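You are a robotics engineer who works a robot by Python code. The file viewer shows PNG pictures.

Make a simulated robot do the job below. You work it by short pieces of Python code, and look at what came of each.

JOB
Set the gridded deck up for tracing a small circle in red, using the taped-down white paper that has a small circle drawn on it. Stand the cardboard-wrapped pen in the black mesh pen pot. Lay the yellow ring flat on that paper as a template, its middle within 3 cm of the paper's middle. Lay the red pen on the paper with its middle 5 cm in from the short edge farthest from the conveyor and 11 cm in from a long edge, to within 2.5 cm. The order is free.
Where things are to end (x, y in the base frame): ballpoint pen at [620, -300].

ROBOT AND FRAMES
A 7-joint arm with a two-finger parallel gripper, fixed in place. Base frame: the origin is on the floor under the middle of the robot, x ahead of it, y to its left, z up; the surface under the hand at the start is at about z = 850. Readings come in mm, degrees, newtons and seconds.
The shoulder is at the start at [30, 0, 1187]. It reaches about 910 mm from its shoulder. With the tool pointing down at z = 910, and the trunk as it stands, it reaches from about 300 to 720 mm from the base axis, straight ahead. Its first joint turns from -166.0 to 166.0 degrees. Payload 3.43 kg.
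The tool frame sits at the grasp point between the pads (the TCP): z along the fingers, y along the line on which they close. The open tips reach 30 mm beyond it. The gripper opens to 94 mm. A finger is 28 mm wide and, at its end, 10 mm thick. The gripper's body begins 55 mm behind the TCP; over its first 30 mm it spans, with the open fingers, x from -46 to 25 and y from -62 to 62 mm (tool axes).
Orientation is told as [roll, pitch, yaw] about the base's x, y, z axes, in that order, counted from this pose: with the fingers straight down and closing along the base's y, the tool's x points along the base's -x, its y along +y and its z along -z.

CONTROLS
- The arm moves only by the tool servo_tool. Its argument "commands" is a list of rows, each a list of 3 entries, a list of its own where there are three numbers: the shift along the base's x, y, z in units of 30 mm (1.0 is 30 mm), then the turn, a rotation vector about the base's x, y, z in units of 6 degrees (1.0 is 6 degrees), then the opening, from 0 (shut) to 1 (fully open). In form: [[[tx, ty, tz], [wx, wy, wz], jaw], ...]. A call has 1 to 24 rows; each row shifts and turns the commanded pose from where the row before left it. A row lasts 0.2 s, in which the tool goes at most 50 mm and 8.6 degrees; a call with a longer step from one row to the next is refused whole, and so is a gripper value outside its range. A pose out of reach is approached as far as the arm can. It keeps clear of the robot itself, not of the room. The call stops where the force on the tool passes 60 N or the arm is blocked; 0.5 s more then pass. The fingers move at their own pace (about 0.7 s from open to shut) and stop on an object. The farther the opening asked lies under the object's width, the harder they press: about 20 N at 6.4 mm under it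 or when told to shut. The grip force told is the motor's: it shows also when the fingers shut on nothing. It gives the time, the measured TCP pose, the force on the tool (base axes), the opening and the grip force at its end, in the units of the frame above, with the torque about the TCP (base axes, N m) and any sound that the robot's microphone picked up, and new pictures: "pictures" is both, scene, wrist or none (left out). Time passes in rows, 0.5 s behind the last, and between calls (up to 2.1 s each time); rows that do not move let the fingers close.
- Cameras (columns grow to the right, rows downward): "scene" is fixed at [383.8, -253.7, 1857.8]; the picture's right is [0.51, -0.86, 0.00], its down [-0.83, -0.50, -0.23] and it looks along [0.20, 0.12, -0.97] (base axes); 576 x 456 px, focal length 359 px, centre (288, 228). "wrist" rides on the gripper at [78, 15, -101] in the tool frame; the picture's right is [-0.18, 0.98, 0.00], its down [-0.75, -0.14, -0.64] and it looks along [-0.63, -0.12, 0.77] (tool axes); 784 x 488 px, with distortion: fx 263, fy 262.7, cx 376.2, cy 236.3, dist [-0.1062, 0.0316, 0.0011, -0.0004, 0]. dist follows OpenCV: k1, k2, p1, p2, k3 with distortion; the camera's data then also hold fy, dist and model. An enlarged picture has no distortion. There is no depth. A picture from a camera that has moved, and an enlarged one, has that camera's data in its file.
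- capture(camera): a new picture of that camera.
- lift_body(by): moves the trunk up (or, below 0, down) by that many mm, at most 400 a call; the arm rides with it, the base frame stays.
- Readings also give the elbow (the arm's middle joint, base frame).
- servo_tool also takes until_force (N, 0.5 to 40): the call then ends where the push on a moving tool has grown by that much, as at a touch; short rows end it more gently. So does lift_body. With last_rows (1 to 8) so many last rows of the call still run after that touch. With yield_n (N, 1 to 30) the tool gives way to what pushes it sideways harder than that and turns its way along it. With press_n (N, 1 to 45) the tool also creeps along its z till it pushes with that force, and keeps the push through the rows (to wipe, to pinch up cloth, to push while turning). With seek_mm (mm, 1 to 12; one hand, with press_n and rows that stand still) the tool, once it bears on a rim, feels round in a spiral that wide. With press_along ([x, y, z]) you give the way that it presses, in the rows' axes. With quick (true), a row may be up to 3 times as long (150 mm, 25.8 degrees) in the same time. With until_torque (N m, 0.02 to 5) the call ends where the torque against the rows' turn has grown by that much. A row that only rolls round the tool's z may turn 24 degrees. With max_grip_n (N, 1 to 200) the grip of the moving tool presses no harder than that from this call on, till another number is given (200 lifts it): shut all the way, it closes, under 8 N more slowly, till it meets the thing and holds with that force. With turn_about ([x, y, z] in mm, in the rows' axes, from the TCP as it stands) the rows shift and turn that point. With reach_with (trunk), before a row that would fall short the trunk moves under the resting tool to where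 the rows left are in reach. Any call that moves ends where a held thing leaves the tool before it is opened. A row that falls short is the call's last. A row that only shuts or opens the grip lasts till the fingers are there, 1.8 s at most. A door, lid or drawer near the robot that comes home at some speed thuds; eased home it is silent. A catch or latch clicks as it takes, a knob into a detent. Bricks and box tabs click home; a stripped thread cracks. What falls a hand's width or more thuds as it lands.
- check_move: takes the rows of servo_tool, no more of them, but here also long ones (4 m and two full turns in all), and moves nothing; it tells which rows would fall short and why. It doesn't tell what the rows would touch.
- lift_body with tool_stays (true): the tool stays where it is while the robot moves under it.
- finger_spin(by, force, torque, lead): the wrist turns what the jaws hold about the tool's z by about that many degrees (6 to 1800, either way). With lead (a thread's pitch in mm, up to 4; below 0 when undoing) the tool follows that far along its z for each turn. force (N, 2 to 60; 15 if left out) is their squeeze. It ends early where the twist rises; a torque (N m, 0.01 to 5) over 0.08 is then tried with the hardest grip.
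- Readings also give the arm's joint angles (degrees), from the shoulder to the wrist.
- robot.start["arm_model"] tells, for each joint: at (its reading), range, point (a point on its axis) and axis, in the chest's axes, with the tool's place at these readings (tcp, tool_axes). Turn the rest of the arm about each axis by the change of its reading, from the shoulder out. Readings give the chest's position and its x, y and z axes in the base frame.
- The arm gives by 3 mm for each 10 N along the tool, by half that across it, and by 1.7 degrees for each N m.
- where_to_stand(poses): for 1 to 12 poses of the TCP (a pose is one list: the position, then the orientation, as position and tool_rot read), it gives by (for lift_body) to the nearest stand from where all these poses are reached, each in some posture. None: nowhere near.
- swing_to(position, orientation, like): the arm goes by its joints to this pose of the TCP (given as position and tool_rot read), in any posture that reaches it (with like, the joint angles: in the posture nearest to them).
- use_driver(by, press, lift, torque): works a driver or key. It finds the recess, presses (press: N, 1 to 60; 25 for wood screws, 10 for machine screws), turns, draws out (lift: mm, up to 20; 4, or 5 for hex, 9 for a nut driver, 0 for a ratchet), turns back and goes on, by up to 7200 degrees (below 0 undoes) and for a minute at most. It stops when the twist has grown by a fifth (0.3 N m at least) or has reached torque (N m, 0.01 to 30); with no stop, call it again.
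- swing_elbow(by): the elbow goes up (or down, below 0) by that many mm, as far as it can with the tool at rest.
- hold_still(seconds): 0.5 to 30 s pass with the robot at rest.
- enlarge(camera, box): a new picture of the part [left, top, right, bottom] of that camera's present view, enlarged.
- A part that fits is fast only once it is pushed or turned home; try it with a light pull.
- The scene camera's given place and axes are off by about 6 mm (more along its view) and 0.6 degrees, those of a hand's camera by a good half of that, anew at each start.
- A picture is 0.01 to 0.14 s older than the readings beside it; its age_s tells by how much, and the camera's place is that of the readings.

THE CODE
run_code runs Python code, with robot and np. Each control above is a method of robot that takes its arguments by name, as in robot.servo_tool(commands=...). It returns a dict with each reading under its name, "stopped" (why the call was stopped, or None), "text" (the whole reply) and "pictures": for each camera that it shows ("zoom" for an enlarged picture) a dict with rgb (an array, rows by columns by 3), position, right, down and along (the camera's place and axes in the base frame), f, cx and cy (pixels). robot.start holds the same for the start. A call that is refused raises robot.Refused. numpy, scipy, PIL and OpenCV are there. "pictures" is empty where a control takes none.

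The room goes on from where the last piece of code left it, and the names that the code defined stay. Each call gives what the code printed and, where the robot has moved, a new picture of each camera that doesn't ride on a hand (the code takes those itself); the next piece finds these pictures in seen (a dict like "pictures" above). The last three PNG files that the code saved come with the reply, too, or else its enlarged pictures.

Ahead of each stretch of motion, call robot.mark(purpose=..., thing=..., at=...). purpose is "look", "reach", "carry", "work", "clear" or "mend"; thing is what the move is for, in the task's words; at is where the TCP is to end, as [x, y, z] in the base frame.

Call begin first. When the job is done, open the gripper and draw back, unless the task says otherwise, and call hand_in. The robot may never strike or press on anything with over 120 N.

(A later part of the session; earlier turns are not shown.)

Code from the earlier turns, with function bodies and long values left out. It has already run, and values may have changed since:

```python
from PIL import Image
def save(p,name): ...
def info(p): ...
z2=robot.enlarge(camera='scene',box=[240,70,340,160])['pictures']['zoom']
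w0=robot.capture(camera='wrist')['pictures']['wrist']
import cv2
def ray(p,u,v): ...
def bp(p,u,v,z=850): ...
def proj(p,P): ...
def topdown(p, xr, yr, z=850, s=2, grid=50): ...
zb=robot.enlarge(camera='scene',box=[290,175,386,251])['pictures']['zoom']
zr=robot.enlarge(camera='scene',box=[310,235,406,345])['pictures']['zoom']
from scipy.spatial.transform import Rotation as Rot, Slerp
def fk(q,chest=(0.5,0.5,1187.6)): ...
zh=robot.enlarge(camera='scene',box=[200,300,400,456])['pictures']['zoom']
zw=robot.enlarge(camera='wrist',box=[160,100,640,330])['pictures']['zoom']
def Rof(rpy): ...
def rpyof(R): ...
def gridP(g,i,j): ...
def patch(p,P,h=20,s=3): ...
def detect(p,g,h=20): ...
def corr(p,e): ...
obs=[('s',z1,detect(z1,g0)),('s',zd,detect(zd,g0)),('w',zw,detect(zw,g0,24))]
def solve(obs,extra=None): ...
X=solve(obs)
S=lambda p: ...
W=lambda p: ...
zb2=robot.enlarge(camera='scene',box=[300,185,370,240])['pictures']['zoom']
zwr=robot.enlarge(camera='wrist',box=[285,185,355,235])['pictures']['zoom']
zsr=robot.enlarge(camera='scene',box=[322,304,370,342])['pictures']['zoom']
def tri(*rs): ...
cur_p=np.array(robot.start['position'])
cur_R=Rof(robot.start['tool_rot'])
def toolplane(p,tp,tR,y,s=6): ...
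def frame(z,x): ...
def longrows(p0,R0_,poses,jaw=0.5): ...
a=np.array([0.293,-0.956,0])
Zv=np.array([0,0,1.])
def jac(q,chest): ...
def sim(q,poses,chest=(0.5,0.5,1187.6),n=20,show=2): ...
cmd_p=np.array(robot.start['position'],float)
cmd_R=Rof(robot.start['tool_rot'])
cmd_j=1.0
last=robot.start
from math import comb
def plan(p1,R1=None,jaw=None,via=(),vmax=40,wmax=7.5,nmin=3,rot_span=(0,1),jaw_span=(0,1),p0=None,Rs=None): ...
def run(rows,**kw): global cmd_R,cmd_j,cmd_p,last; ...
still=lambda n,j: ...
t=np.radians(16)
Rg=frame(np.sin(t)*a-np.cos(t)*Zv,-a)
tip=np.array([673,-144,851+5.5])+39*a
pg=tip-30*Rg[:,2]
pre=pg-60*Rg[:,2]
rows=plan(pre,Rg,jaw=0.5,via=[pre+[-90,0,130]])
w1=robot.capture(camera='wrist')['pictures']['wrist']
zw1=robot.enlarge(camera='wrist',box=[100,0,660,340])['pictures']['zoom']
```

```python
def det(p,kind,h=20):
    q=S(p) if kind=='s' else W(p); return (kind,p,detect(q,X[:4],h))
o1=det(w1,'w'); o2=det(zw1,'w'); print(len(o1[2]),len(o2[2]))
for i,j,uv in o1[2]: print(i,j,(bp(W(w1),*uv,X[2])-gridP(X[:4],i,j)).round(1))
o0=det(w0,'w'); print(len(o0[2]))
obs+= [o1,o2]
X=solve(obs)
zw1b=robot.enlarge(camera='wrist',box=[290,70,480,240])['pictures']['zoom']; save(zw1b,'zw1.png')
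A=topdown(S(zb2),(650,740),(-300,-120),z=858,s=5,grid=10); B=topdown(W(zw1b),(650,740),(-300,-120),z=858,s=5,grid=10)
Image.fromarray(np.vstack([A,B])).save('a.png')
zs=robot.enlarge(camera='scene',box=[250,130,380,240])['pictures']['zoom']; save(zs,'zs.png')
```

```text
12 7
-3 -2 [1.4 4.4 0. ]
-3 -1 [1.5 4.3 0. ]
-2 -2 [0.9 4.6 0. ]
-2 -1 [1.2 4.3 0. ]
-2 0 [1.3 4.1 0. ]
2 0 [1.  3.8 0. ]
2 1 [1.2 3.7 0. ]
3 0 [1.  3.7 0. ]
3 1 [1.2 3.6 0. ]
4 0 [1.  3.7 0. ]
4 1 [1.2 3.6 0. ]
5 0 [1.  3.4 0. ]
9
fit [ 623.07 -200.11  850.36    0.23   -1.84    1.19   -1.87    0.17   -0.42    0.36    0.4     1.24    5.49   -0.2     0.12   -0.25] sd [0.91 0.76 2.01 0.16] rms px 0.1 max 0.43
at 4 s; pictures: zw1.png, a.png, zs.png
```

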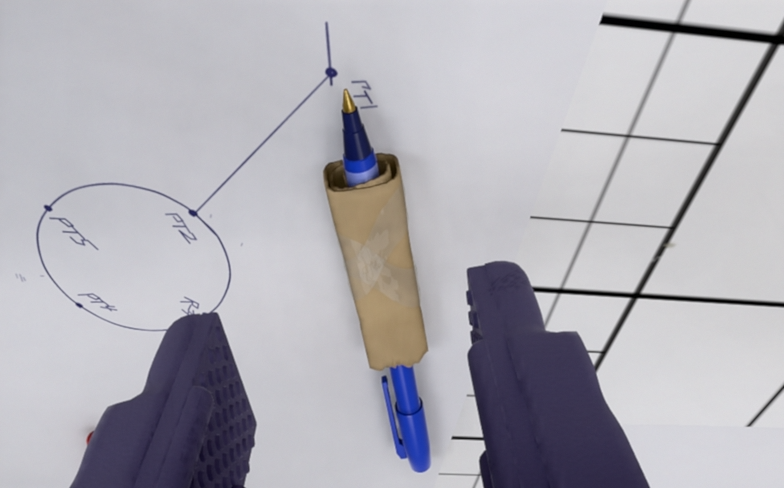

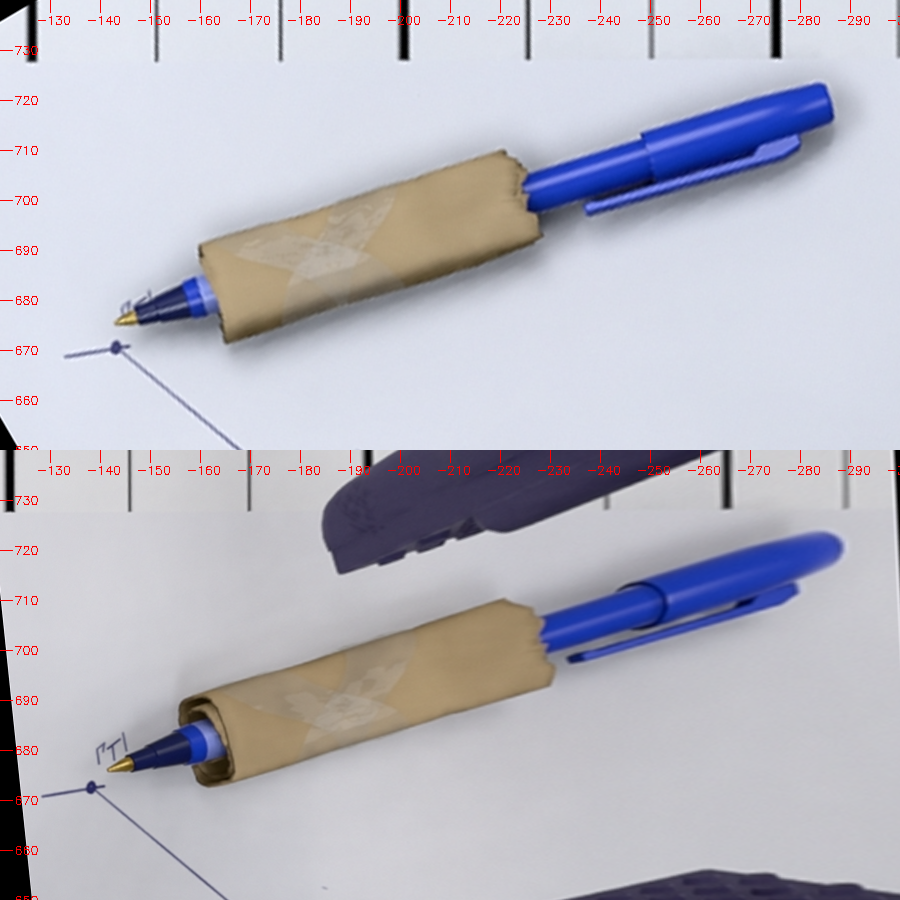

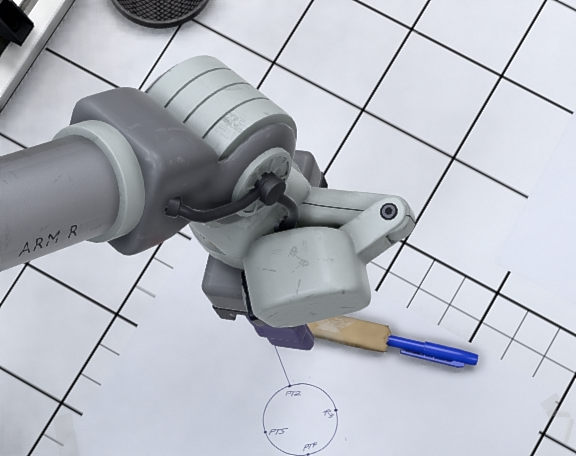

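```python
def toolray(r,st):
    R=Rof(st['tool_rot']); return R.T@(r[0]-np.array(st['position'])),R.T@r[1]
print('bracket',tri(toolray(ray(S(zh),288,75),robot.start),toolray(ray(S(zs),389,212),last)))
print('box mark',tri(toolray(ray(S(zh),315,178),robot.start),toolray(ray(S(zs),299,259),last)))
def ontool(p,st,u,v,z=30):
    o,d=toolray(ray(W(p),u,v),st); return (o+d*(z-o[2])/d[2]).round(1)
print('cam',toolray(ray(W(zw1b),0,0),last)[0])
print('left tip',ontool(zw1b,last,218,313),ontool(zw1b,last,256,422),'right',ontool(zw1b,last,467,268))
print('start left',ontool(zw,robot.start,206,200),ontool(zw,robot.start,234,260),'right',ontool(zw,robot.start,477,152),ontool(zw,robot.start,476,222))
print('pen tip',tri(ray(W(zw1b),346,89),ray(S(zb),120,182)))
for z in (940,):
    P=np.array([bp(S(z2),u,v,z) for u,v in [(183,193),(328,193),(256,127),(256,260)]]); print('pot',z,P.mean(0).round(1))
```

```text
bracket (array([ -83.57729651,   -2.60927609, -141.61945824]), [0.12, 0.12])
box mark (array([ -44.82905517,  -41.82868307, -158.10992672]), [0.55, 0.55])
cam [ 73.19727105  15.43694607 -97.94266586]
left tip [ 14.  -25.6  30. ] [-12.7 -25.6  30. ] right [14.6 23.4 30. ]
start left [ 14.  -49.5  30. ] [-13.7 -49.6  30. ] right [14.7 46.9 30. ] [-13.   47.2  30. ]
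pen tip (array([ 676.35631193, -142.63107473,  855.53994564]), [0.11, 0.11])
pot 940 [865.5  58.3 940. ]
at 4 s; pictures: none, as the robot has not moved
```

```python
tip=np.array([688.2,-180.6,854.7]); pg=tip-30*Rg[:,2]
rows=plan(pg,Rg,jaw=0.4,vmax=14); print(len(rows))
robot.mark(purpose='reach',thing='cardboard-wrapped pen',at=pg.round().tolist())
run(rows)
low=min((np.array(last['position'])+Rof(last['tool_rot'])@[sx*14,sy*20,30])[2] for sx in(-1,1) for sy in(-1,1)); print('low corner',low)
if not last['stopped'] and low<853 and abs(last['ft_force'][2])<5:
    run(still(1,0),max_grip_n=16)
w2=robot.capture(camera='wrist')['pictures']['wrist']; save(w2,'w1.png')
zw2=robot.enlarge(camera='wrist',box=[280,110,480,290])['pictures']['zoom']; save(zw2,'zw1.png')
```

```text
7
t: 5.5
position: [686.0, -172.0, 883.6]
tool_rot: [0.3, -16.0, -72.9]
ft_force: [0.7, 0.6, -0.1]
torque: [0.01, -0.03, 0.0]
finger_gap: 37.9
finger_force: 0.1
joint angles: [-0.6, 75.7, -25.5, 54.1, 14.0, 46.1, 58.8]
elbow: [389.1, -11.9, 1244.9]
joints allow a turn about the tool's z of: [130.0, -260.0]
trunk travel left (down, up): [-196.0, 394.0]
chest position: [0.7, 0.6, 1187.6]
chest axes: [[1.0, 0.0, -0.0003], [0.0, 1.0, 0.0], [0.0003, 0.0, 1.0]]
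cmd [ 685.8 -172.7  883.5] [ -0. -16. -73.] stopped None
low corner 850.8029588130878
t: 6.5
position: [686.0, -172.5, 883.3]
tool_rot: [0.2, -16.0, -72.9]
ft_force: [-0.7, 0.6, 0.8]
mean force: [0.07, 0.08, 0.14]
torque: [-0.04, 0.01, 0.01]
finger_gap: 18.0
finger_force: 15.8
joint angles: [-0.5, 75.8, -25.6, 53.9, 14.0, 46.2, 58.8]
elbow: [389.1, -11.9, 1244.9]
joints allow a turn about the tool's z of: [130.0, -260.0]
trunk travel left (down, up): [-196.0, 394.0]
chest position: [0.6, 0.6, 1187.6]
chest axes: [[1.0, 0.0, -0.0002], [0.0, 1.0, 0.0], [0.0002, 0.0, 1.0]]
cmd [ 685.8 -172.7  883.5] [ -0. -16. -73.] stopped None
at 7 s; pictures: scene, w1.png, zw1.png
```

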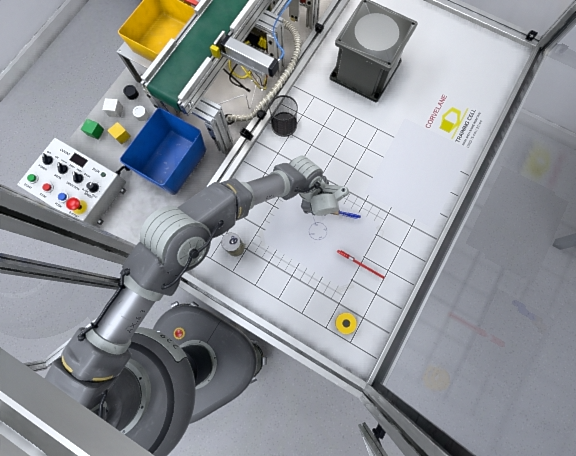

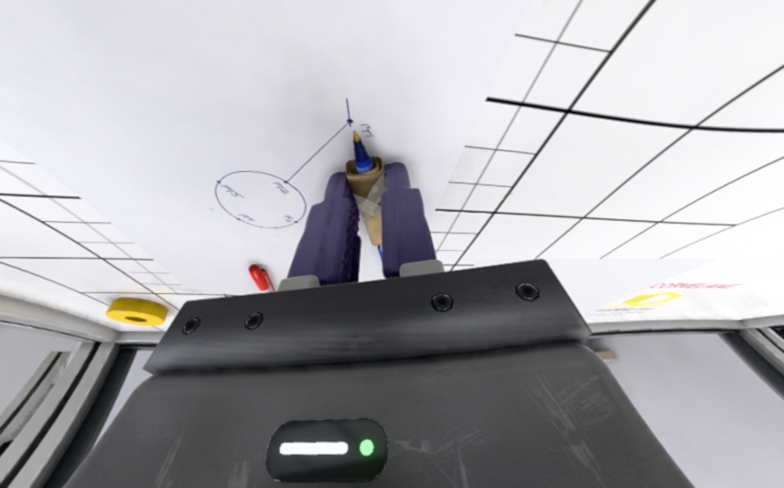

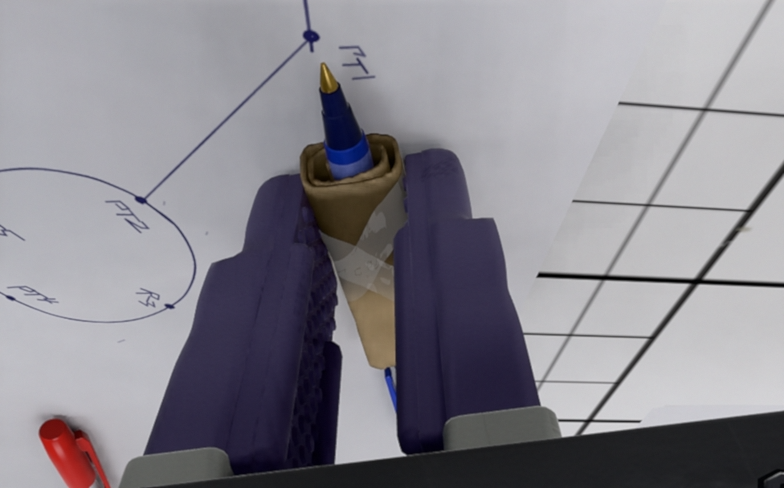

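```python
Rm=Rof(last['tool_rot']); pm=np.array(last['position'])
tip_t=Rm.T@(np.array([677,-142.4,855.7])-pm); cap_t=Rm.T@(np.array([719.8,-286,856])-pm); print(tip_t,cap_t)
pot=np.array([865.3,58.2,850.3])
az=np.radians(32); e=np.radians(29); h=np.array([np.cos(az),np.sin(az),0])
Rf=frame(np.cos(e)*h-np.sin(e)*Zv,Zv)
pf=pot+7*h+[0,0,4]-Rf@cap_t
pa=pot-4*h+[0,0,112]-Rf@cap_t
print(pf,pa,rpyof(Rf))
rows=plan(pa,Rf,via=[cmd_p+[-10,5,150],pa+[-90,-90,30]],rot_span=(0.04,0.95),vmax=30,wmax=7.6)
print(len(rows),robot.check_move(commands=rows)['text'])
print(robot.check_move(commands=rows[:23]+longrows(pa,Rf,[(pf,Rf)],0))['text'])
p=cmd_p.copy(); R=cmd_R.copy(); poses=[]
for r in rows:
    p=p+30*np.array(r[0]); R=Rot.from_rotvec(6*np.array(r[1]),degrees=True).as_matrix()@R; poses.append((p,R))
    print(p.round(),'cap',(p+R@cap_t).round(),'cam',(p+R@[78,15,-101]).round(),'br',(p+R@[-95,0,-120]).round())
sim(last['joint angles'],poses[2::3]+[(pa,Rf),(pf,Rf)],n=6,show=1)
print('br final',pf+Rf@[-95,0,-100])
```

```text
[37.80633149  0.18609206 17.87223179] [-106.30873894   -1.27330903   58.87962899]
[871.94688842  60.85197835 975.82512869] [ 862.61835936   55.02286644 1083.82512869] [   0.   61. -148.]
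19 every row is in reach
every row is in reach
[ 685. -172.  893.] cap [ 719. -286.  866.] cam [669. -69. 969.] br [ 702. -228. 1035.]
[ 685. -170.  913.] cap [ 718. -284.  886.] cam [670. -67. 989.] br [ 702. -226. 1055.]
[ 688. -164.  942.] cap [ 717. -277.  910.] cam [ 674.  -64. 1022.] br [ 700. -226. 1081.]
[ 693. -154.  970.] cap [ 716. -266.  929.] cam [ 684.  -60. 1058.] br [ 697. -228. 1104.]
[ 700. -143.  992.] cap [ 716. -252.  941.] cam [ 694.  -58. 1088.] br [ 692. -230. 1117.]
[ 707. -132. 1008.] cap [ 716. -237.  948.] cam [ 704.  -56. 1112.] br [ 687. -230. 1124.]
[ 715. -121. 1022.] cap [ 718. -220.  952.] cam [ 714.  -56. 1133.] br [ 683. -228. 1127.]
[ 723. -110. 1035.] cap [ 721. -201.  955.] cam [ 722.  -56. 1151.] br [ 678. -223. 1127.]
[ 731.  -98. 1045.] cap [ 726. -181.  957.] cam [ 730.  -56. 1166.] br [ 674. -216. 1125.]
[ 740.  -86. 1055.] cap [ 732. -159.  958.] cam [ 738.  -56. 1180.] br [ 671. -206. 1120.]
[ 750.  -74. 1063.] cap [ 740. -136.  960.] cam [ 745.  -55. 1190.] br [ 669. -193. 1114.]
[ 761.  -60. 1071.] cap [ 750. -112.  961.] cam [ 752.  -54. 1199.] br [ 669. -177. 1107.]
[ 772.  -46. 1077.] cap [762. -85. 963.] cam [ 759.  -51. 1205.] br [ 670. -158. 1099.]
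[ 786.  -29. 1083.] cap [777. -57. 965.] cam [ 767.  -46. 1209.] br [ 674. -134. 1090.]
[ 802.  -10. 1088.] cap [796. -25. 967.] cam [ 777.  -37. 1211.] br [ 683. -106. 1080.]
[ 822.   12. 1090.] cap [819.   7. 969.] cam [ 790.  -23. 1209.] br [ 696.  -74. 1071.]
[ 842.   34. 1089.] cap [841.  35. 967.] cam [ 807.   -5. 1206.] br [ 714.  -47. 1064.]
[ 856.   48. 1086.] cap [855.  49. 964.] cam [ 821.    9. 1203.] br [ 728.  -32. 1061.]
[ 863.   55. 1084.] cap [862.  56. 962.] cam [ 828.   16. 1201.] br [ 735.  -25. 1059.]
[ -1.  69. -25.  57.  15.  50.  59.] elbow [ 383.  -11. 1285.] wrist [ 670. -118. 1141.] post 108
[  4.  63. -19.  54.  25.  57.  66.] elbow [ 370.  -34. 1320.] wrist [ 672. -137. 1210.] post 111
[  7.  60. -13.  55.  37.  56.  74.] elbow [ 361.  -52. 1336.] wrist [ 668. -149. 1233.] post 128
[10. 59. -6. 58. 50. 48. 80.] elbow [ 355.  -62. 1345.] wrist [ 662. -144. 1230.] post 140
[11. 60.  4. 60. 65. 36. 82.] elbow [ 357.  -63. 1339.] wrist [ 666. -107. 1207.] post 147
[ 6. 69.  4. 45. 68. 31. 92.] elbow [ 381.  -31. 1286.] wrist [ 704.  -47. 1185.] post 123
[ 4. 71.  3. 41. 67. 32. 95.] elbow [ 385.  -25. 1274.] wrist [ 711.  -40. 1183.] post 118
[ 4. 87.  3. 25. 67. 31. 94.] elbow [ 395.  -20. 1168.] wrist [ 720.  -34. 1075.] post 114
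br final [758.7164525   -9.90225076 941.21721853]
at 7 s; pictures: scene
```

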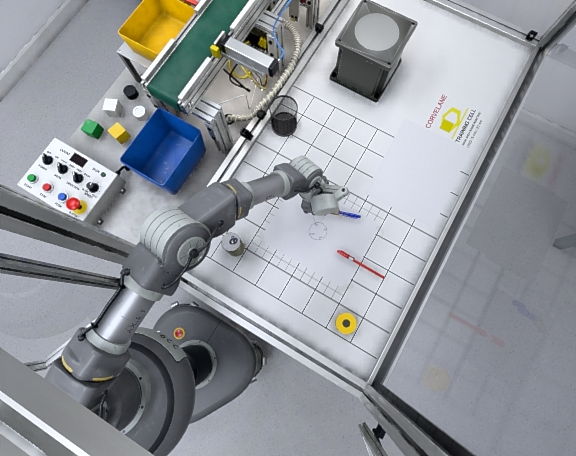

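```python
az=np.radians(28); e=np.radians(27); h=np.array([np.cos(az),np.sin(az),0])
Rf=frame(np.cos(e)*h-np.sin(e)*Zv,Zv)
pf=pot+9*h+[0,0,4]-Rf@cap_t
pa=pot-3*h+[0,0,114]-Rf@cap_t
rows=plan(pa,Rf,via=[cmd_p+[-10,5,150],pa+[-90,-90,30]],rot_span=(0.04,0.95),vmax=30,wmax=7.2)
print(len(rows),pf,robot.check_move(commands=rows+longrows(pa,Rf,[(pf,Rf)],0))['text'])
robot.mark(purpose='carry',thing='cardboard-wrapped pen',at=pf.round().tolist())
run(rows)
w3=robot.capture(camera='wrist')['pictures']['wrist']; save(w3,'w1.png')
zw3=robot.enlarge(camera='wrist',box=[280,110,480,290])['pictures']['zoom']; save(zw3,'zw1.png')
zs=robot.enlarge(camera='scene',box=[225,55,345,155])['pictures']['zoom']; save(zs,'zs.png')
```

```text
21 [870.13683491  59.32967907 975.75257216] every row is in reach
t: 11.2
position: [858.6, 45.9, 1085.5]
tool_rot: [-0.4, 63.3, -152.4]
ft_force: [-7.2, -14.0, -1.1]
torque: [0.11, -0.07, 0.27]
finger_gap: 17.9
finger_force: 15.2
joint angles: [6.6, 67.3, 8.7, 49.2, 73.0, 24.4, 85.8]
elbow: [379.2, -39.4, 1293.1]
joints allow a turn about the tool's z of: [80.0, -330.0]
trunk travel left (down, up): [-196.0, 394.0]
chest position: [-1.3, -1.4, 1187.5]
chest axes: [[1.0, -0.0017, 0.0004], [0.0017, 1.0, 0.0015], [-0.0004, -0.0015, 1.0]]
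cmd [ 859.5   53.7 1085.8] [   0.   63. -152.] stopped None
at 11 s; pictures: scene, w1.png, zw1.png, zs.png
```

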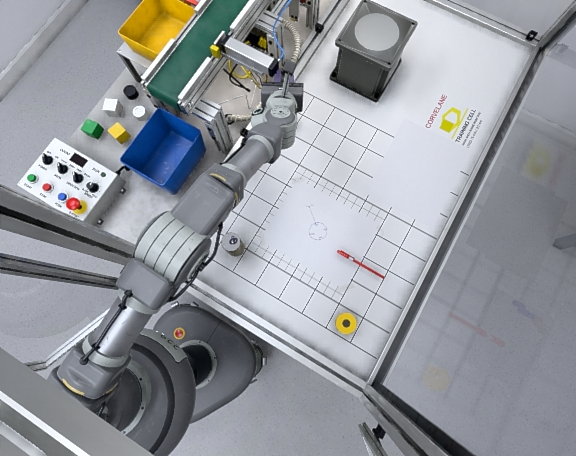

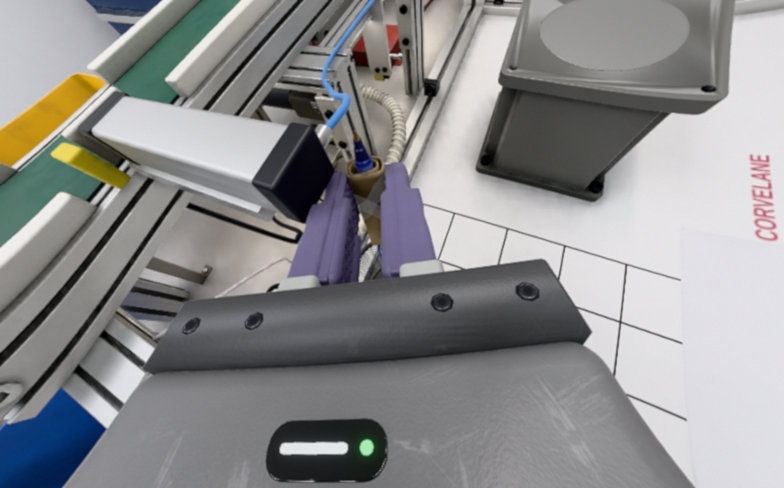

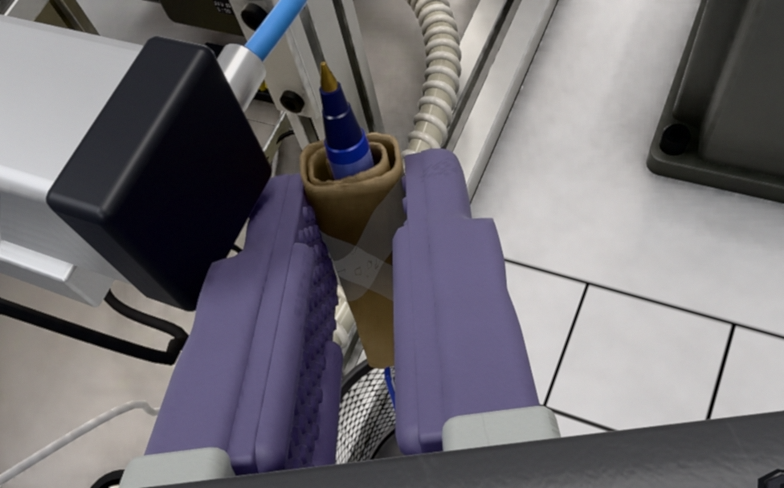

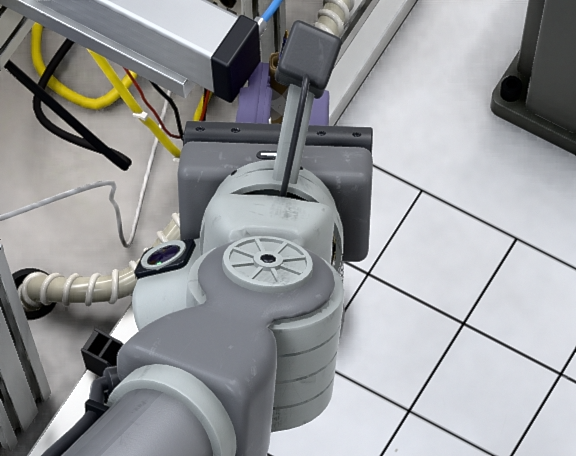

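```python
cs=[]
for n,(wu,su) in dict(TNL=((47,198),(211,57)),TNR=((103,214),(226,66)),TFL=((152,38),(242,15)),TFR=((208,48),(258,23)),BNR=((190,308),(231,102)),BFR=((272,168),(262,58)),plate=((98,305),(186,96))).items():
    P,er=tri(ray(W(zw3),*wu),ray(S(zs),*su)); cs.append(P); print(n,P.round(1),er)
Rm=Rof(last['tool_rot']); pm=np.array(last['position'])
print('finger outer corners',[(pm+Rm@[x,-20,30]).round() for x in(-14,14)])
print('cap end',(pm+Rm@cap_t).round())
zz=robot.enlarge(camera='wrist',box=[0,40,400,330])['pictures']['zoom']; save(zz,'a.png')
```

```text
TNL [ 842.3   82.4 1126.4] [1.49, 1.49]
TNR [ 842.7   73.7 1125.3] [1.83, 1.83]
TFL [ 868.3   78.7 1131. ] [0.89, 0.89]
TFR [ 867.5   68.4 1132.4] [0.92, 0.92]
BNR [ 842.8   73.3 1096.8] [2.09, 2.09]
BFR [ 867.4   67.4 1106.7] [1.12, 1.12]
plate [ 840.8  101.  1084.4] [1.55, 1.55]
finger outer corners [array([ 867.,   73., 1060.]), array([ 878.,   79., 1085.])]
cap end [862.  50. 964.]
at 11 s; pictures: a.png
```

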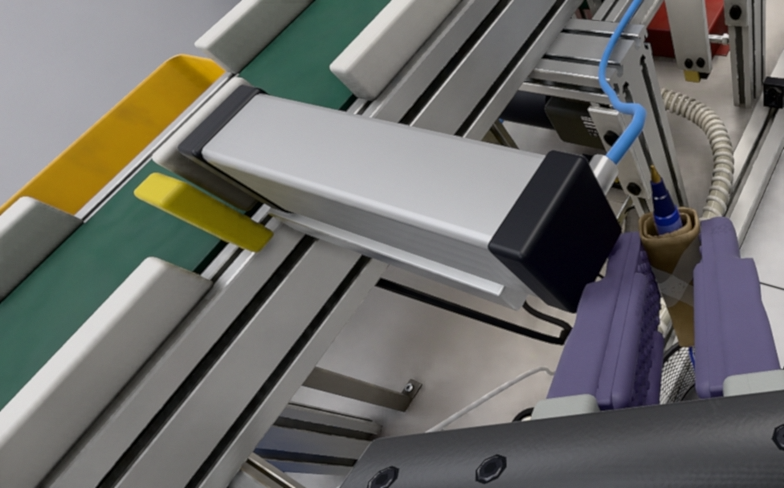

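```python
def epi(p,pts,zsq,crop,s=4):
    im=np.ascontiguousarray(p['rgb'][crop[1]:crop[3],crop[0]:crop[2]]).astype(np.uint8); im=cv2.resize(im,None,fx=s,fy=s,interpolation=cv2.INTER_CUBIC)
    for (src,u,v),col in zip(pts,[(255,0,0),(0,160,0),(255,0,255),(0,200,255)]):
        for z in zsq:
            P=bp(S(src),u,v,z); uv=(proj(W(p),P)-crop[:2]+0.5)*s
            cv2.circle(im,tuple(int(x) for x in uv),3,col,-1); cv2.putText(im,str(z),(int(uv[0])+4,int(uv[1])),0,0.35,col,1)
    return im
pts=[(z2,147,100),(z2,82,107),(z2,200,120),(zs,231,102)]
for src,u,v in pts: print([bp(S(src),u,v,z).round().tolist() for z in (800,900,1000,1080)])
Image.fromarray(epi(w0,pts,range(750,1150,50),[540,270,784,488])).save('a.png')
Image.fromarray(epi(w3,pts,range(750,1150,50),[150,100,420,320])).save('b.png')
```

```text
[[962.0, 203.0, 800.0], [907.0, 160.0, 900.0], [852.0, 117.0, 1000.0], [808.0, 82.0, 1080.0]]
[[936.0, 237.0, 800.0], [883.0, 191.0, 900.0], [831.0, 145.0, 1000.0], [789.0, 108.0, 1080.0]]
[[967.0, 165.0, 800.0], [912.0, 125.0, 900.0], [856.0, 86.0, 1000.0], [812.0, 54.0, 1080.0]]
[[1020.0, 198.0, 800.0], [960.0, 155.0, 900.0], [899.0, 113.0, 1000.0], [851.0, 79.0, 1080.0]]
at 11 s; pictures: a.png, b.png
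```

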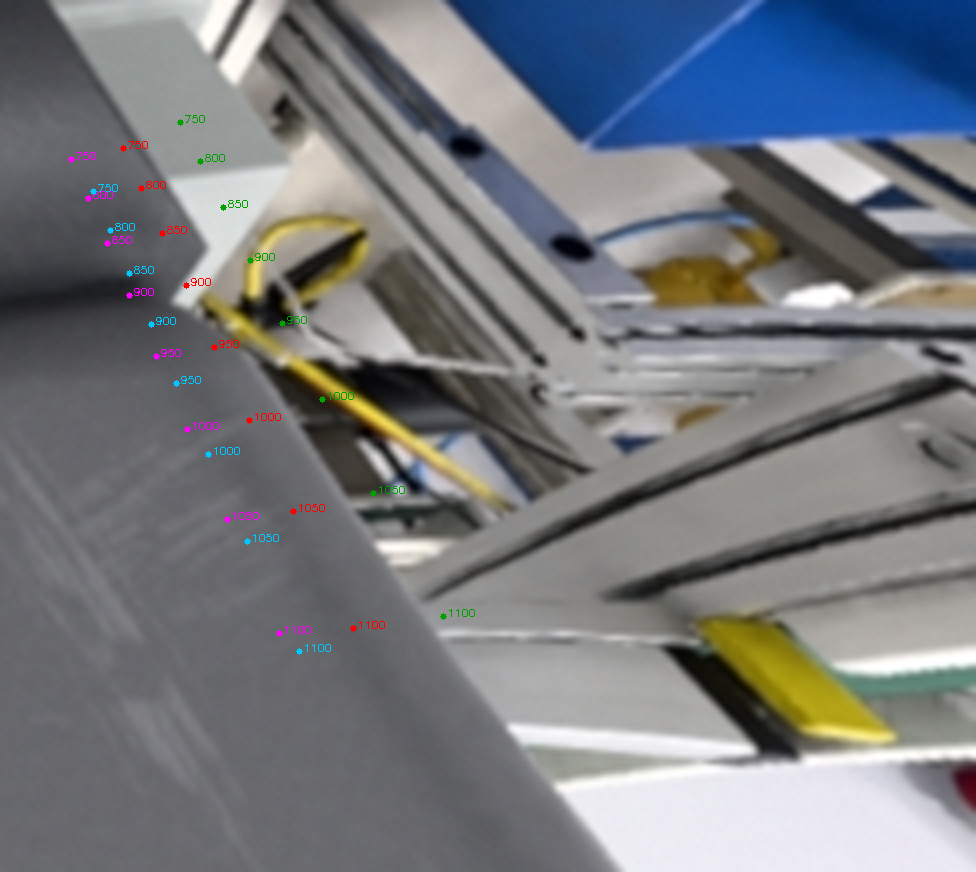

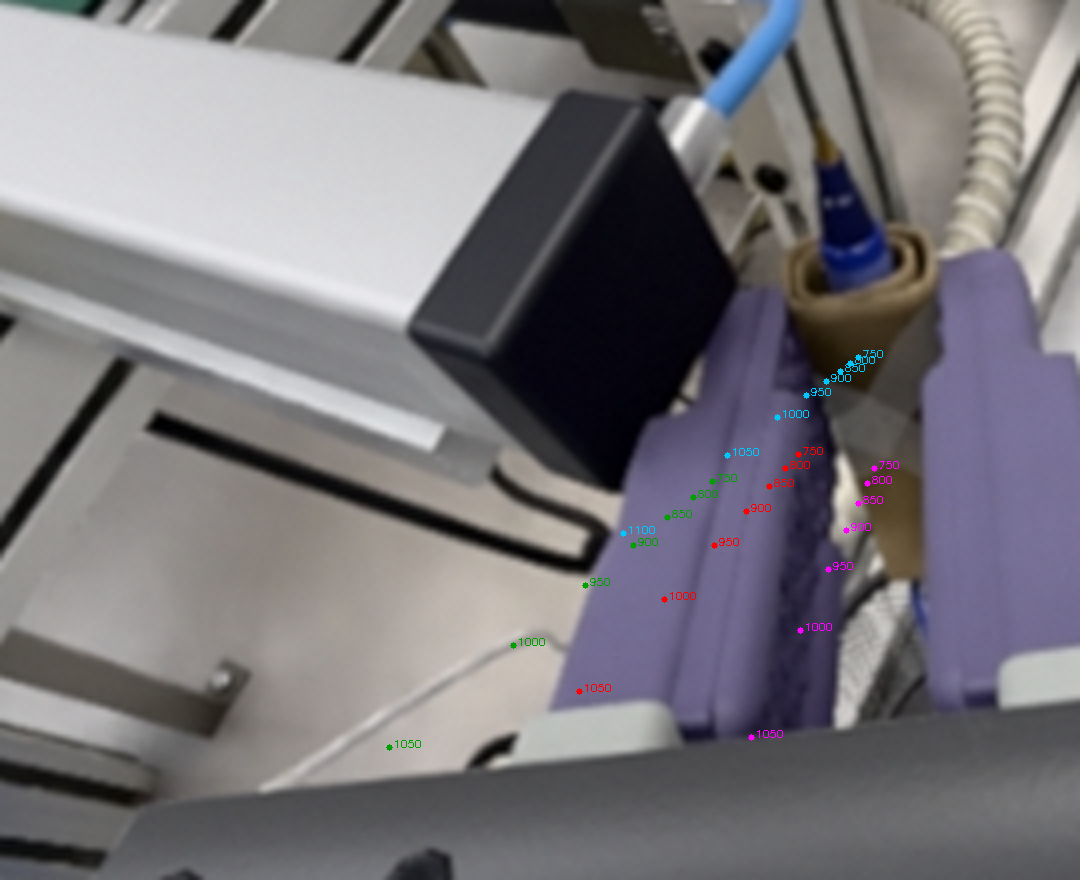

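```python
off=cmd_p+[-4,-18,-1]
robot.mark(purpose='mend',thing='cardboard-wrapped pen',at=off.round().tolist())
run(plan(off,Rf,nmin=2,vmax=30))
print('cap end',(np.array(last['position'])+Rof(last['tool_rot'])@cap_t).round(1))
if np.linalg.norm(last['ft_force'])<4:
    pb=pf+[0,0,10]-4*h
    rows=plan(pb,Rf,via=[off+[0,0,-60]],vmax=15); print(len(rows))
    robot.mark(purpose='carry',thing='cardboard-wrapped pen',at=pf.round().tolist())
    run(rows,until_force=5)
w4=robot.capture(camera='wrist')['pictures']['wrist']; save(w4,'w1.png')
zw4=robot.enlarge(camera='wrist',box=[280,110,480,290])['pictures']['zoom']; save(zw4,'zw1.png')
zs4=robot.enlarge(camera='scene',box=[225,55,345,155])['pictures']['zoom']; save(zs4,'zs.png')
```

```text
t: 12.4
position: [855.4, 35.9, 1085.6]
tool_rot: [-0.1, 63.0, -152.2]
ft_force: [0.3, 0.8, -0.5]
torque: [0.0, 0.0, -0.04]
finger_gap: 18.0
finger_force: 15.7
joint angles: [7.9, 67.0, 9.0, 50.0, 73.0, 25.0, 85.0]
elbow: [376.4, -39.5, 1296.9]
joints allow a turn about the tool's z of: [90.0, -330.0]
trunk travel left (down, up): [-196.0, 394.0]
chest position: [1.9, -0.5, 1187.6]
chest axes: [[1.0, 0.0002, -0.0003], [-0.0002, 1.0, 0.0001], [0.0003, -0.0001, 1.0]]
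cmd [ 855.5   35.7 1084.8] [  -0.   63. -152.] stopped None
cap end [858.5  39.1 964.1]
9
t: 17.1
position: [867.4, 58.8, 986.5]
tool_rot: [-0.1, 63.0, -152.1]
ft_force: [0.6, -0.1, -0.4]
torque: [0.0, 0.01, 0.02]
finger_gap: 18.0
finger_force: 15.2
joint angles: [6.3, 80.5, 12.3, 39.4, 74.9, 22.4, 79.1]
elbow: [390.8, -34.4, 1208.8]
joints allow a turn about the tool's z of: [90.0, -320.0]
trunk travel left (down, up): [-196.0, 394.0]
chest position: [1.9, -0.4, 1187.6]
chest axes: [[1.0, 0.0, -0.0003], [0.0, 1.0, 0.0], [0.0003, 0.0, 1.0]]
cmd [866.6  57.5 985.8] [  -0.   63. -152.] stopped None
at 17 s; pictures: scene, w1.png, zw1.png, zs.png
```

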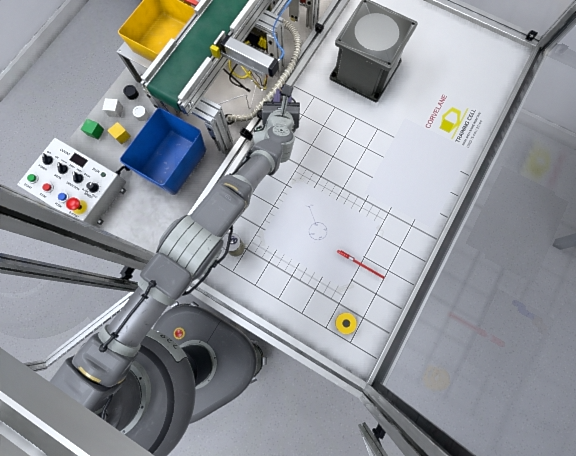

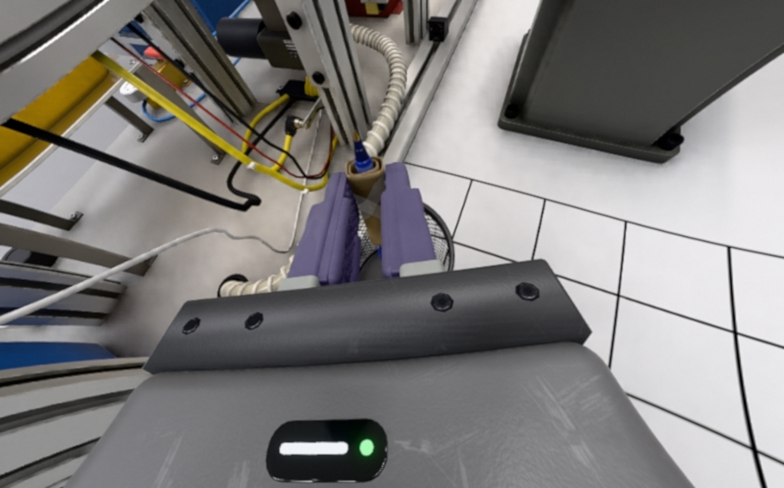

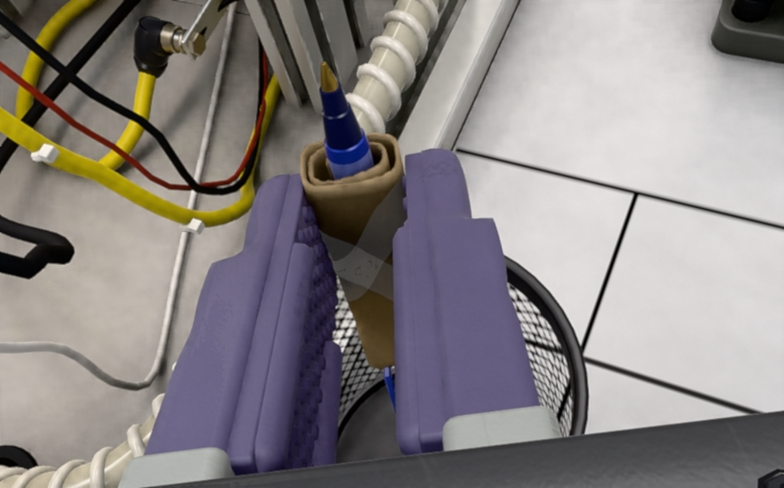

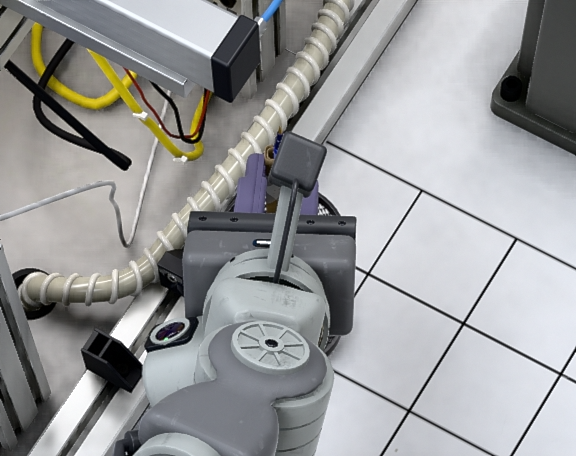

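```python
im=np.ascontiguousarray(zw4['rgb']).astype(np.uint8).copy()
th=np.linspace(0,2*np.pi,90)
for r,z in ((41,941),(37.5,941),(38,853)):
    for uv in proj(W(zw4),np.stack([pot[0]+r*np.cos(th),pot[1]+r*np.sin(th),0*th+z],1)): cv2.circle(im,tuple(int(x) for x in uv),1,(255,0,0),-1)
Rm=Rof(last['tool_rot']); pm=np.array(last['position'])
for uv in proj(W(zw4),np.linspace(pm+Rm@tip_t,pm+Rm@cap_t,16)): cv2.circle(im,tuple(int(x) for x in uv),2,(0,255,0),-1)
Image.fromarray(im).save('a.png')
o4=det(w4,'w')
for i,j,uv in o4[2]: print(i,j,(bp(W(w4),*uv,X[2])-gridP(X[:4],i,j)).round(1))
A,B=pm+Rm@cap_t,pm+Rm@tip_t; P=A+(B-A)*(941-A[2])/(B[2]-A[2]); print(A,P,np.linalg.norm((P-pot)[:2]))
print('finger low',pm+Rm@[-14,0,30])
print('cable',tri(ray(W(zw4),192,227),ray(S(zs4),180,158)))
```

```text
4 1 [ 3.3 -1.   0. ]
5 0 [ 4.2 -2.5  0. ]
5 1 [ 4.1 -1.2  0. ]
5 2 [ 4.1 -0.3  0. ]
5 3 [4.  0.1 0. ]
[870.46518532  61.97998673 865.04847748] [884.02558467  68.26493708 941.        ] 21.25912697405161
finger low [885.38159475  68.38001064 960.40621441]
cable (array([906.47223603, 162.37552545, 901.4398629 ]), [1.18, 1.18])
at 17 s; pictures: a.png
```

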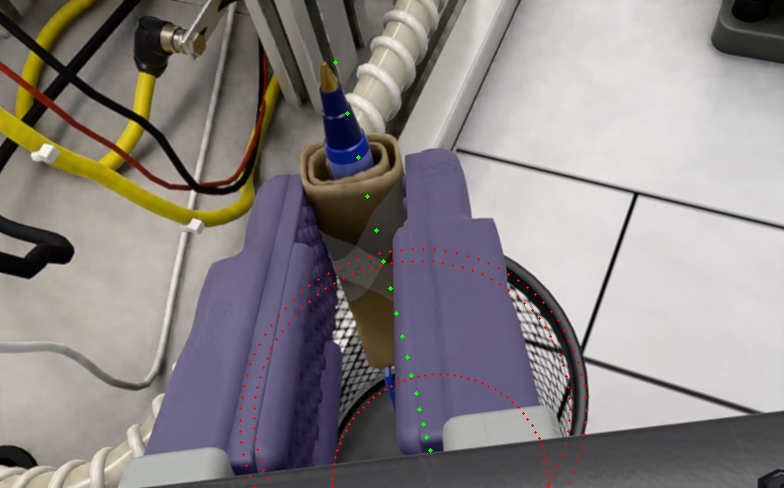

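```python
pf2=cmd_p+5*h+[0,0,-14]
robot.mark(purpose='carry',thing='cardboard-wrapped pen',at=pf2.round().tolist())
steps=[2.5*h+[0,0,-3.5],2.5*h+[0,0,-3.5]]+[np.array([0,0,-d]) for d in (2,1.5,1.2,1.2,1.1)]
run([[list(map(float,s/30)),[0,0,0],0.0] for s in steps],until_force=2.5)
Rm=Rof(last['tool_rot']); pm=np.array(last['position']); print('cap end',pm+Rm@cap_t)
zw5=robot.enlarge(camera='wrist',box=[280,110,480,290])['pictures']['zoom']; save(zw5,'zw1.png')
```

```text
t: 18.9
position: [871.5, 60.8, 977.6]
tool_rot: [0.0, 63.0, -152.1]
ft_force: [-0.8, -0.2, 1.0]
torque: [0.01, 0.03, -0.02]
finger_gap: 18.0
finger_force: 15.5
joint angles: [5.2, 83.1, 10.7, 35.2, 73.5, 23.3, 82.3]
elbow: [397.8, -28.4, 1191.0]
joints allow a turn about the tool's z of: [90.0, -310.0]
trunk travel left (down, up): [-197.0, 393.0]
chest position: [1.7, -0.4, 1187.6]
chest axes: [[1.0, 0.0, -0.0002], [0.0, 1.0, 0.0], [0.0002, 0.0, 1.0]]
stopped in row 6: the force on the tool changed by as much as was asked; the commanded pose now lies on the row's line, as far along as the tool got
cmd [871.5  60.8 977.6] [   0.    63.  -152.1] stopped stopped in row 6: the force on the tool changed by as much as was asked; the commanded pose now lies on the row's line, as far along as the tool got
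cap end [874.61509146  63.89013284 856.14742784]
at 19 s; pictures: scene, zw1.png
```

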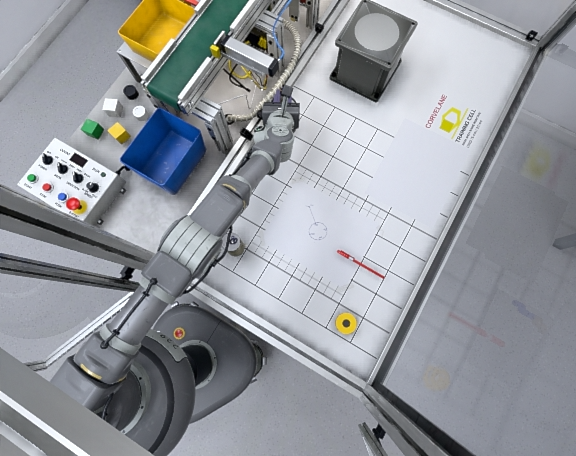

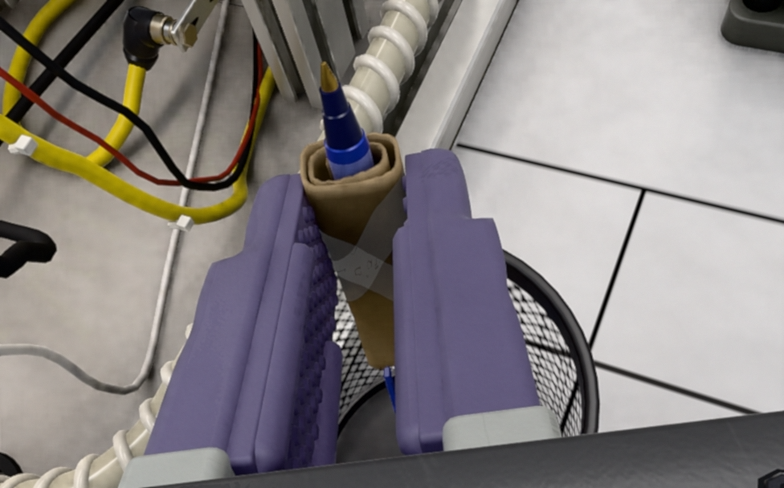

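```python
robot.mark(purpose='clear',thing='cardboard-wrapped pen',at=cmd_p.round().tolist())
run(still(1,0.38))
zw5=robot.enlarge(camera='wrist',box=[280,110,480,290])['pictures']['zoom']; save(zw5,'zw1.png')
Image.fromarray(topdown(S(zr),(570,630),(-440,-260),z=855,s=6,grid=10)).save('a.png')
```

```text
t: 19.6
position: [872.1, 60.5, 977.1]
tool_rot: [0.0, 62.9, -152.2]
ft_force: [-0.2, 0.2, -0.1]
mean force: [-0.04, 0.05, 0.71]
torque: [0.02, 0.01, -0.02]
finger_gap: 36.3
finger_force: 0.0
joint angles: [5.2, 83.2, 10.5, 35.0, 73.5, 23.3, 82.5]
elbow: [393.9, -22.2, 1189.1]
joints allow a turn about the tool's z of: [90.0, -310.0]
trunk travel left (down, up): [-197.0, 393.0]
chest position: [1.9, -0.4, 1187.6]
chest axes: [[1.0, 0.0, -0.0003], [0.0, 1.0, 0.0], [0.0003, 0.0, 1.0]]
cmd [871.5  60.8 977.6] [   0.    63.  -152.1] stopped None
at 20 s; pictures: scene, zw1.png, a.png
```

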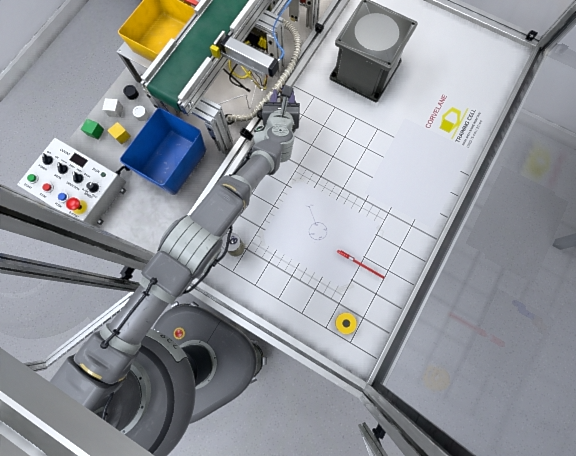

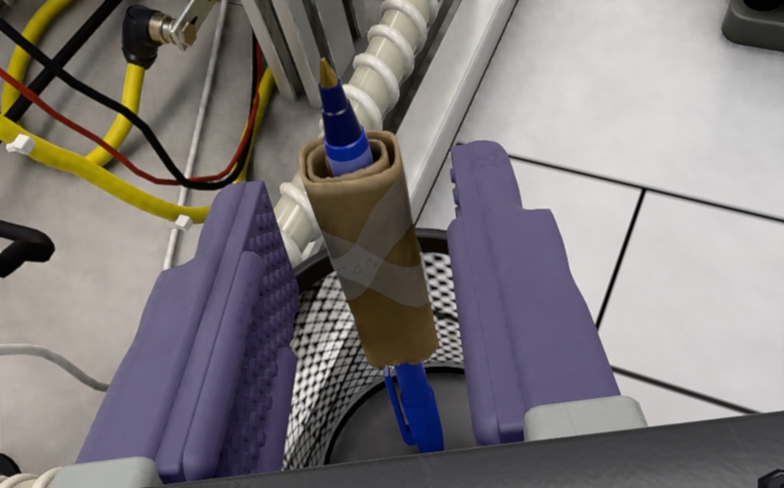

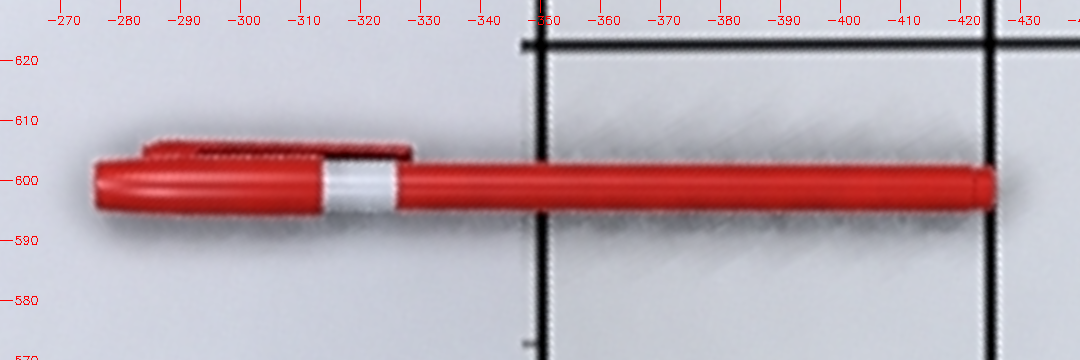

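```python
print('box corners',[toolray((bp(S(zh),u,v,1106+150),Zv),robot.start)[0].round() for u,v in [(350,130),(352,190),(335,238),(285,118)]])
def boxpts(x,y,z,n=5): return np.stack(np.meshgrid(np.linspace(*x,n),np.linspace(*y,n),np.linspace(*z,n)),-1).reshape(-1,3)
def hand(gap):
    g=gap/2
    return np.vstack([boxpts((-14,14),(g,g+11),(10,30)),boxpts((-14,14),(-g-11,-g),(10,30)),boxpts((-16,16),(g,g+20),(-55,10)),boxpts((-16,16),(-g-20,-g),(-55,10)),
      boxpts((-46,25),(-65,65),(-110,-55),7),boxpts((50,105),(-10,40),(-130,-80)),boxpts((-100,0),(-20,20),(-150,-90)),boxpts((-80,0),(-80,0),(-165,-100)),boxpts((-55,55),(-55,55),(-250,-110))])
def dbox(P,lo,hi): return np.linalg.norm(np.maximum(0,np.maximum(np.array(lo)-P,P-np.array(hi))),axis=1).min()
def dcyl(P,c,r,zt): return np.hypot(np.maximum(0,np.linalg.norm(P[:,:2]-c,axis=1)-r),np.maximum(0,P[:,2]-zt)).min()
penline=np.linspace(pm+Rm@cap_t,pm+Rm@tip_t,40)
def clear(rows,gap,verbose=False):
    p=cmd_p.copy(); R=cmd_R.copy(); H=hand(gap); out=[]
    for r in rows:
        p=p+30*np.array(r[0]); R=Rot.from_rotvec(6*np.array(r[1]),degrees=True).as_matrix()@R; P=H@R.T+p
        d=dict(cyl=dbox(P,(835,68,1065),(895,300,1135)),conv=dbox(P,(640,145,800),(1300,400,1120)),pot=dcyl(P,pot[:2],42,941),can=dcyl(P,(460,-20),30,930),
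          pen=np.linalg.norm(P[:,None]-penline,axis=2).min()-9,wall=P[:,1].min()+505,rail=dbox(P,(285,-550,800),(335,140,885)),deck=P[:,2].min()-850.3)
        out.append(list(d.values()))
        if verbose: print(p.round(),np.round(out[-1]))
    print(dict(zip(d,np.min(out,0).round().tolist())))
Rr=Rof([0,0,-90]); pr=np.array([599.5,-350.5,881.3]); pre=pr+[0,0,50]
rows=plan(pre,Rr,jaw=0.38,via=[cmd_p-130*h+[0,0,35],cmd_p-230*h+[0,0,40],pre+[0,10,70]],rot_span=(0.08,0.97),vmax=42,wmax=7.8)
print(len(rows),robot.check_move(commands=rows+longrows(pre,Rr,[(pr,Rr)],0.38))['text']); clear(rows,36,True)
```

```text
box corners [array([ -76.,  -47., -150.]), array([ -49.,  -63., -150.]), array([ -23.,  -68., -150.]), array([ -63.,  -13., -150.])]
16 every row is in reach
[860.  54. 981.] [ 16.  49.  14. 170.  11. 395. 323.  83.]
[836.  41. 988.] [ 38.  62.  21. 159.  32. 382. 306.  89.]
[801.  20. 996.] [ 71.  84.  32. 135.  71. 357. 288. 100.]
[ 769.   -6. 1001.] [ 93. 109.  65. 121. 112. 325. 271. 113.]
[ 741.  -34. 1005.] [126. 137.  99. 122. 149. 292. 261. 122.]
[ 719.  -62. 1006.] [159. 165. 129. 128. 182. 263. 258. 122.]
[ 700.  -89. 1006.] [180. 194. 157. 146. 213. 238. 257. 120.]
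[ 683. -118. 1005.] [199. 213. 186. 166. 242. 216. 253. 118.]
[ 668. -148. 1002.] [217. 232. 215. 183. 272. 197. 252. 115.]
[ 654. -179.  999.] [237. 253. 246. 190. 299. 180. 253. 112.]
[ 641. -212.  994.] [260. 277. 279. 200. 315. 157. 256. 107.]
[ 628. -248.  987.] [286. 304. 294. 219. 335. 130. 256. 102.]
[ 616. -287.  977.] [315. 336. 311. 239. 359. 103. 249.  93.]
[ 605. -324.  961.] [347. 367. 330. 242. 384.  76. 240.  80.]
[ 600. -345.  944.] [364. 385. 342. 245. 398.  60. 230.  64.]
[ 600. -350.  931.] [369. 391. 344. 244. 401.  54. 224.  51.]
{'cyl': 16.0, 'conv': 49.0, 'pot': 14.0, 'can': 121.0, 'pen': 11.0, 'wall': 54.0, 'rail': 224.0, 'deck': 51.0}
at 20 s; pictures: scene
```

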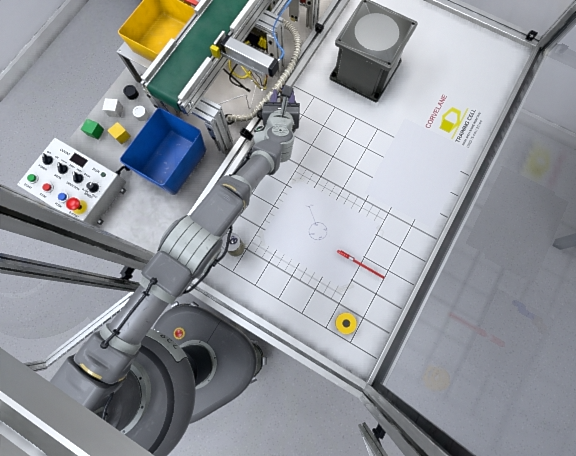

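```python
robot.mark(purpose='reach',thing='red pen',at=pr.round().tolist())
run(rows)
w6=robot.capture(camera='wrist')['pictures']['wrist']; save(w6,'w1.png')
zw6=robot.enlarge(camera='wrist',box=[250,20,510,260])['pictures']['zoom']
o6=det(w6,'w')
for i,j,uv in o6[2]: print(i,j,(bp(W(w6),*uv,X[2])-gridP(X[:4],i,j)).round(1))
Image.fromarray(topdown(W(zw6),(570,630),(-440,-260),z=854.7,s=6,grid=10)).save('a.png')
zs6=robot.enlarge(camera='scene',box=[240,70,340,160])['pictures']['zoom']; save(zs6,'zs.png'); print(info(zs6))
```

```text
t: 23.3
position: [598.0, -351.7, 929.1]
tool_rot: [0.1, 0.0, -89.9]
ft_force: [0.0, -0.4, 0.3]
torque: [-0.03, -0.04, -0.01]
finger_gap: 36.3
finger_force: 0.1
joint angles: [25.1, 72.1, -16.8, 48.4, 18.5, 61.4, 50.4]
elbow: [350.5, -163.4, 1262.0]
joints allow a turn about the tool's z of: [130.0, -240.0]
trunk travel left (down, up): [-197.0, 393.0]
chest position: [1.9, -0.5, 1187.6]
chest axes: [[1.0, 0.0, -0.0003], [0.0, 1.0, 0.0001], [0.0003, -0.0001, 1.0]]
cmd [ 599.5 -350.5  931.3] [  0.   0. -90.] stopped None
-2 -2 [-0.8  1.1  0. ]
-2 -1 [-0.7  1.   0. ]
1 -3 [-0.7  1.1  0. ]
2 -3 [-0.4  1.   0. ]
2 -2 [-0.6  1.2  0. ]
{'position': array([ 383.8, -253.7, 1857.8]), 'right': array([ 0.5144, -0.8575,  0.    ]), 'down': array([-0.8343, -0.5005, -0.2314]), 'along': array([ 0.1984,  0.119 , -0.9729]), 'f': 1818.1, 'cx': 277.9, 'cy': 800.5, 'age_s': 0.039}
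at 23 s; pictures: scene, w1.png, a.png, zs.png
```

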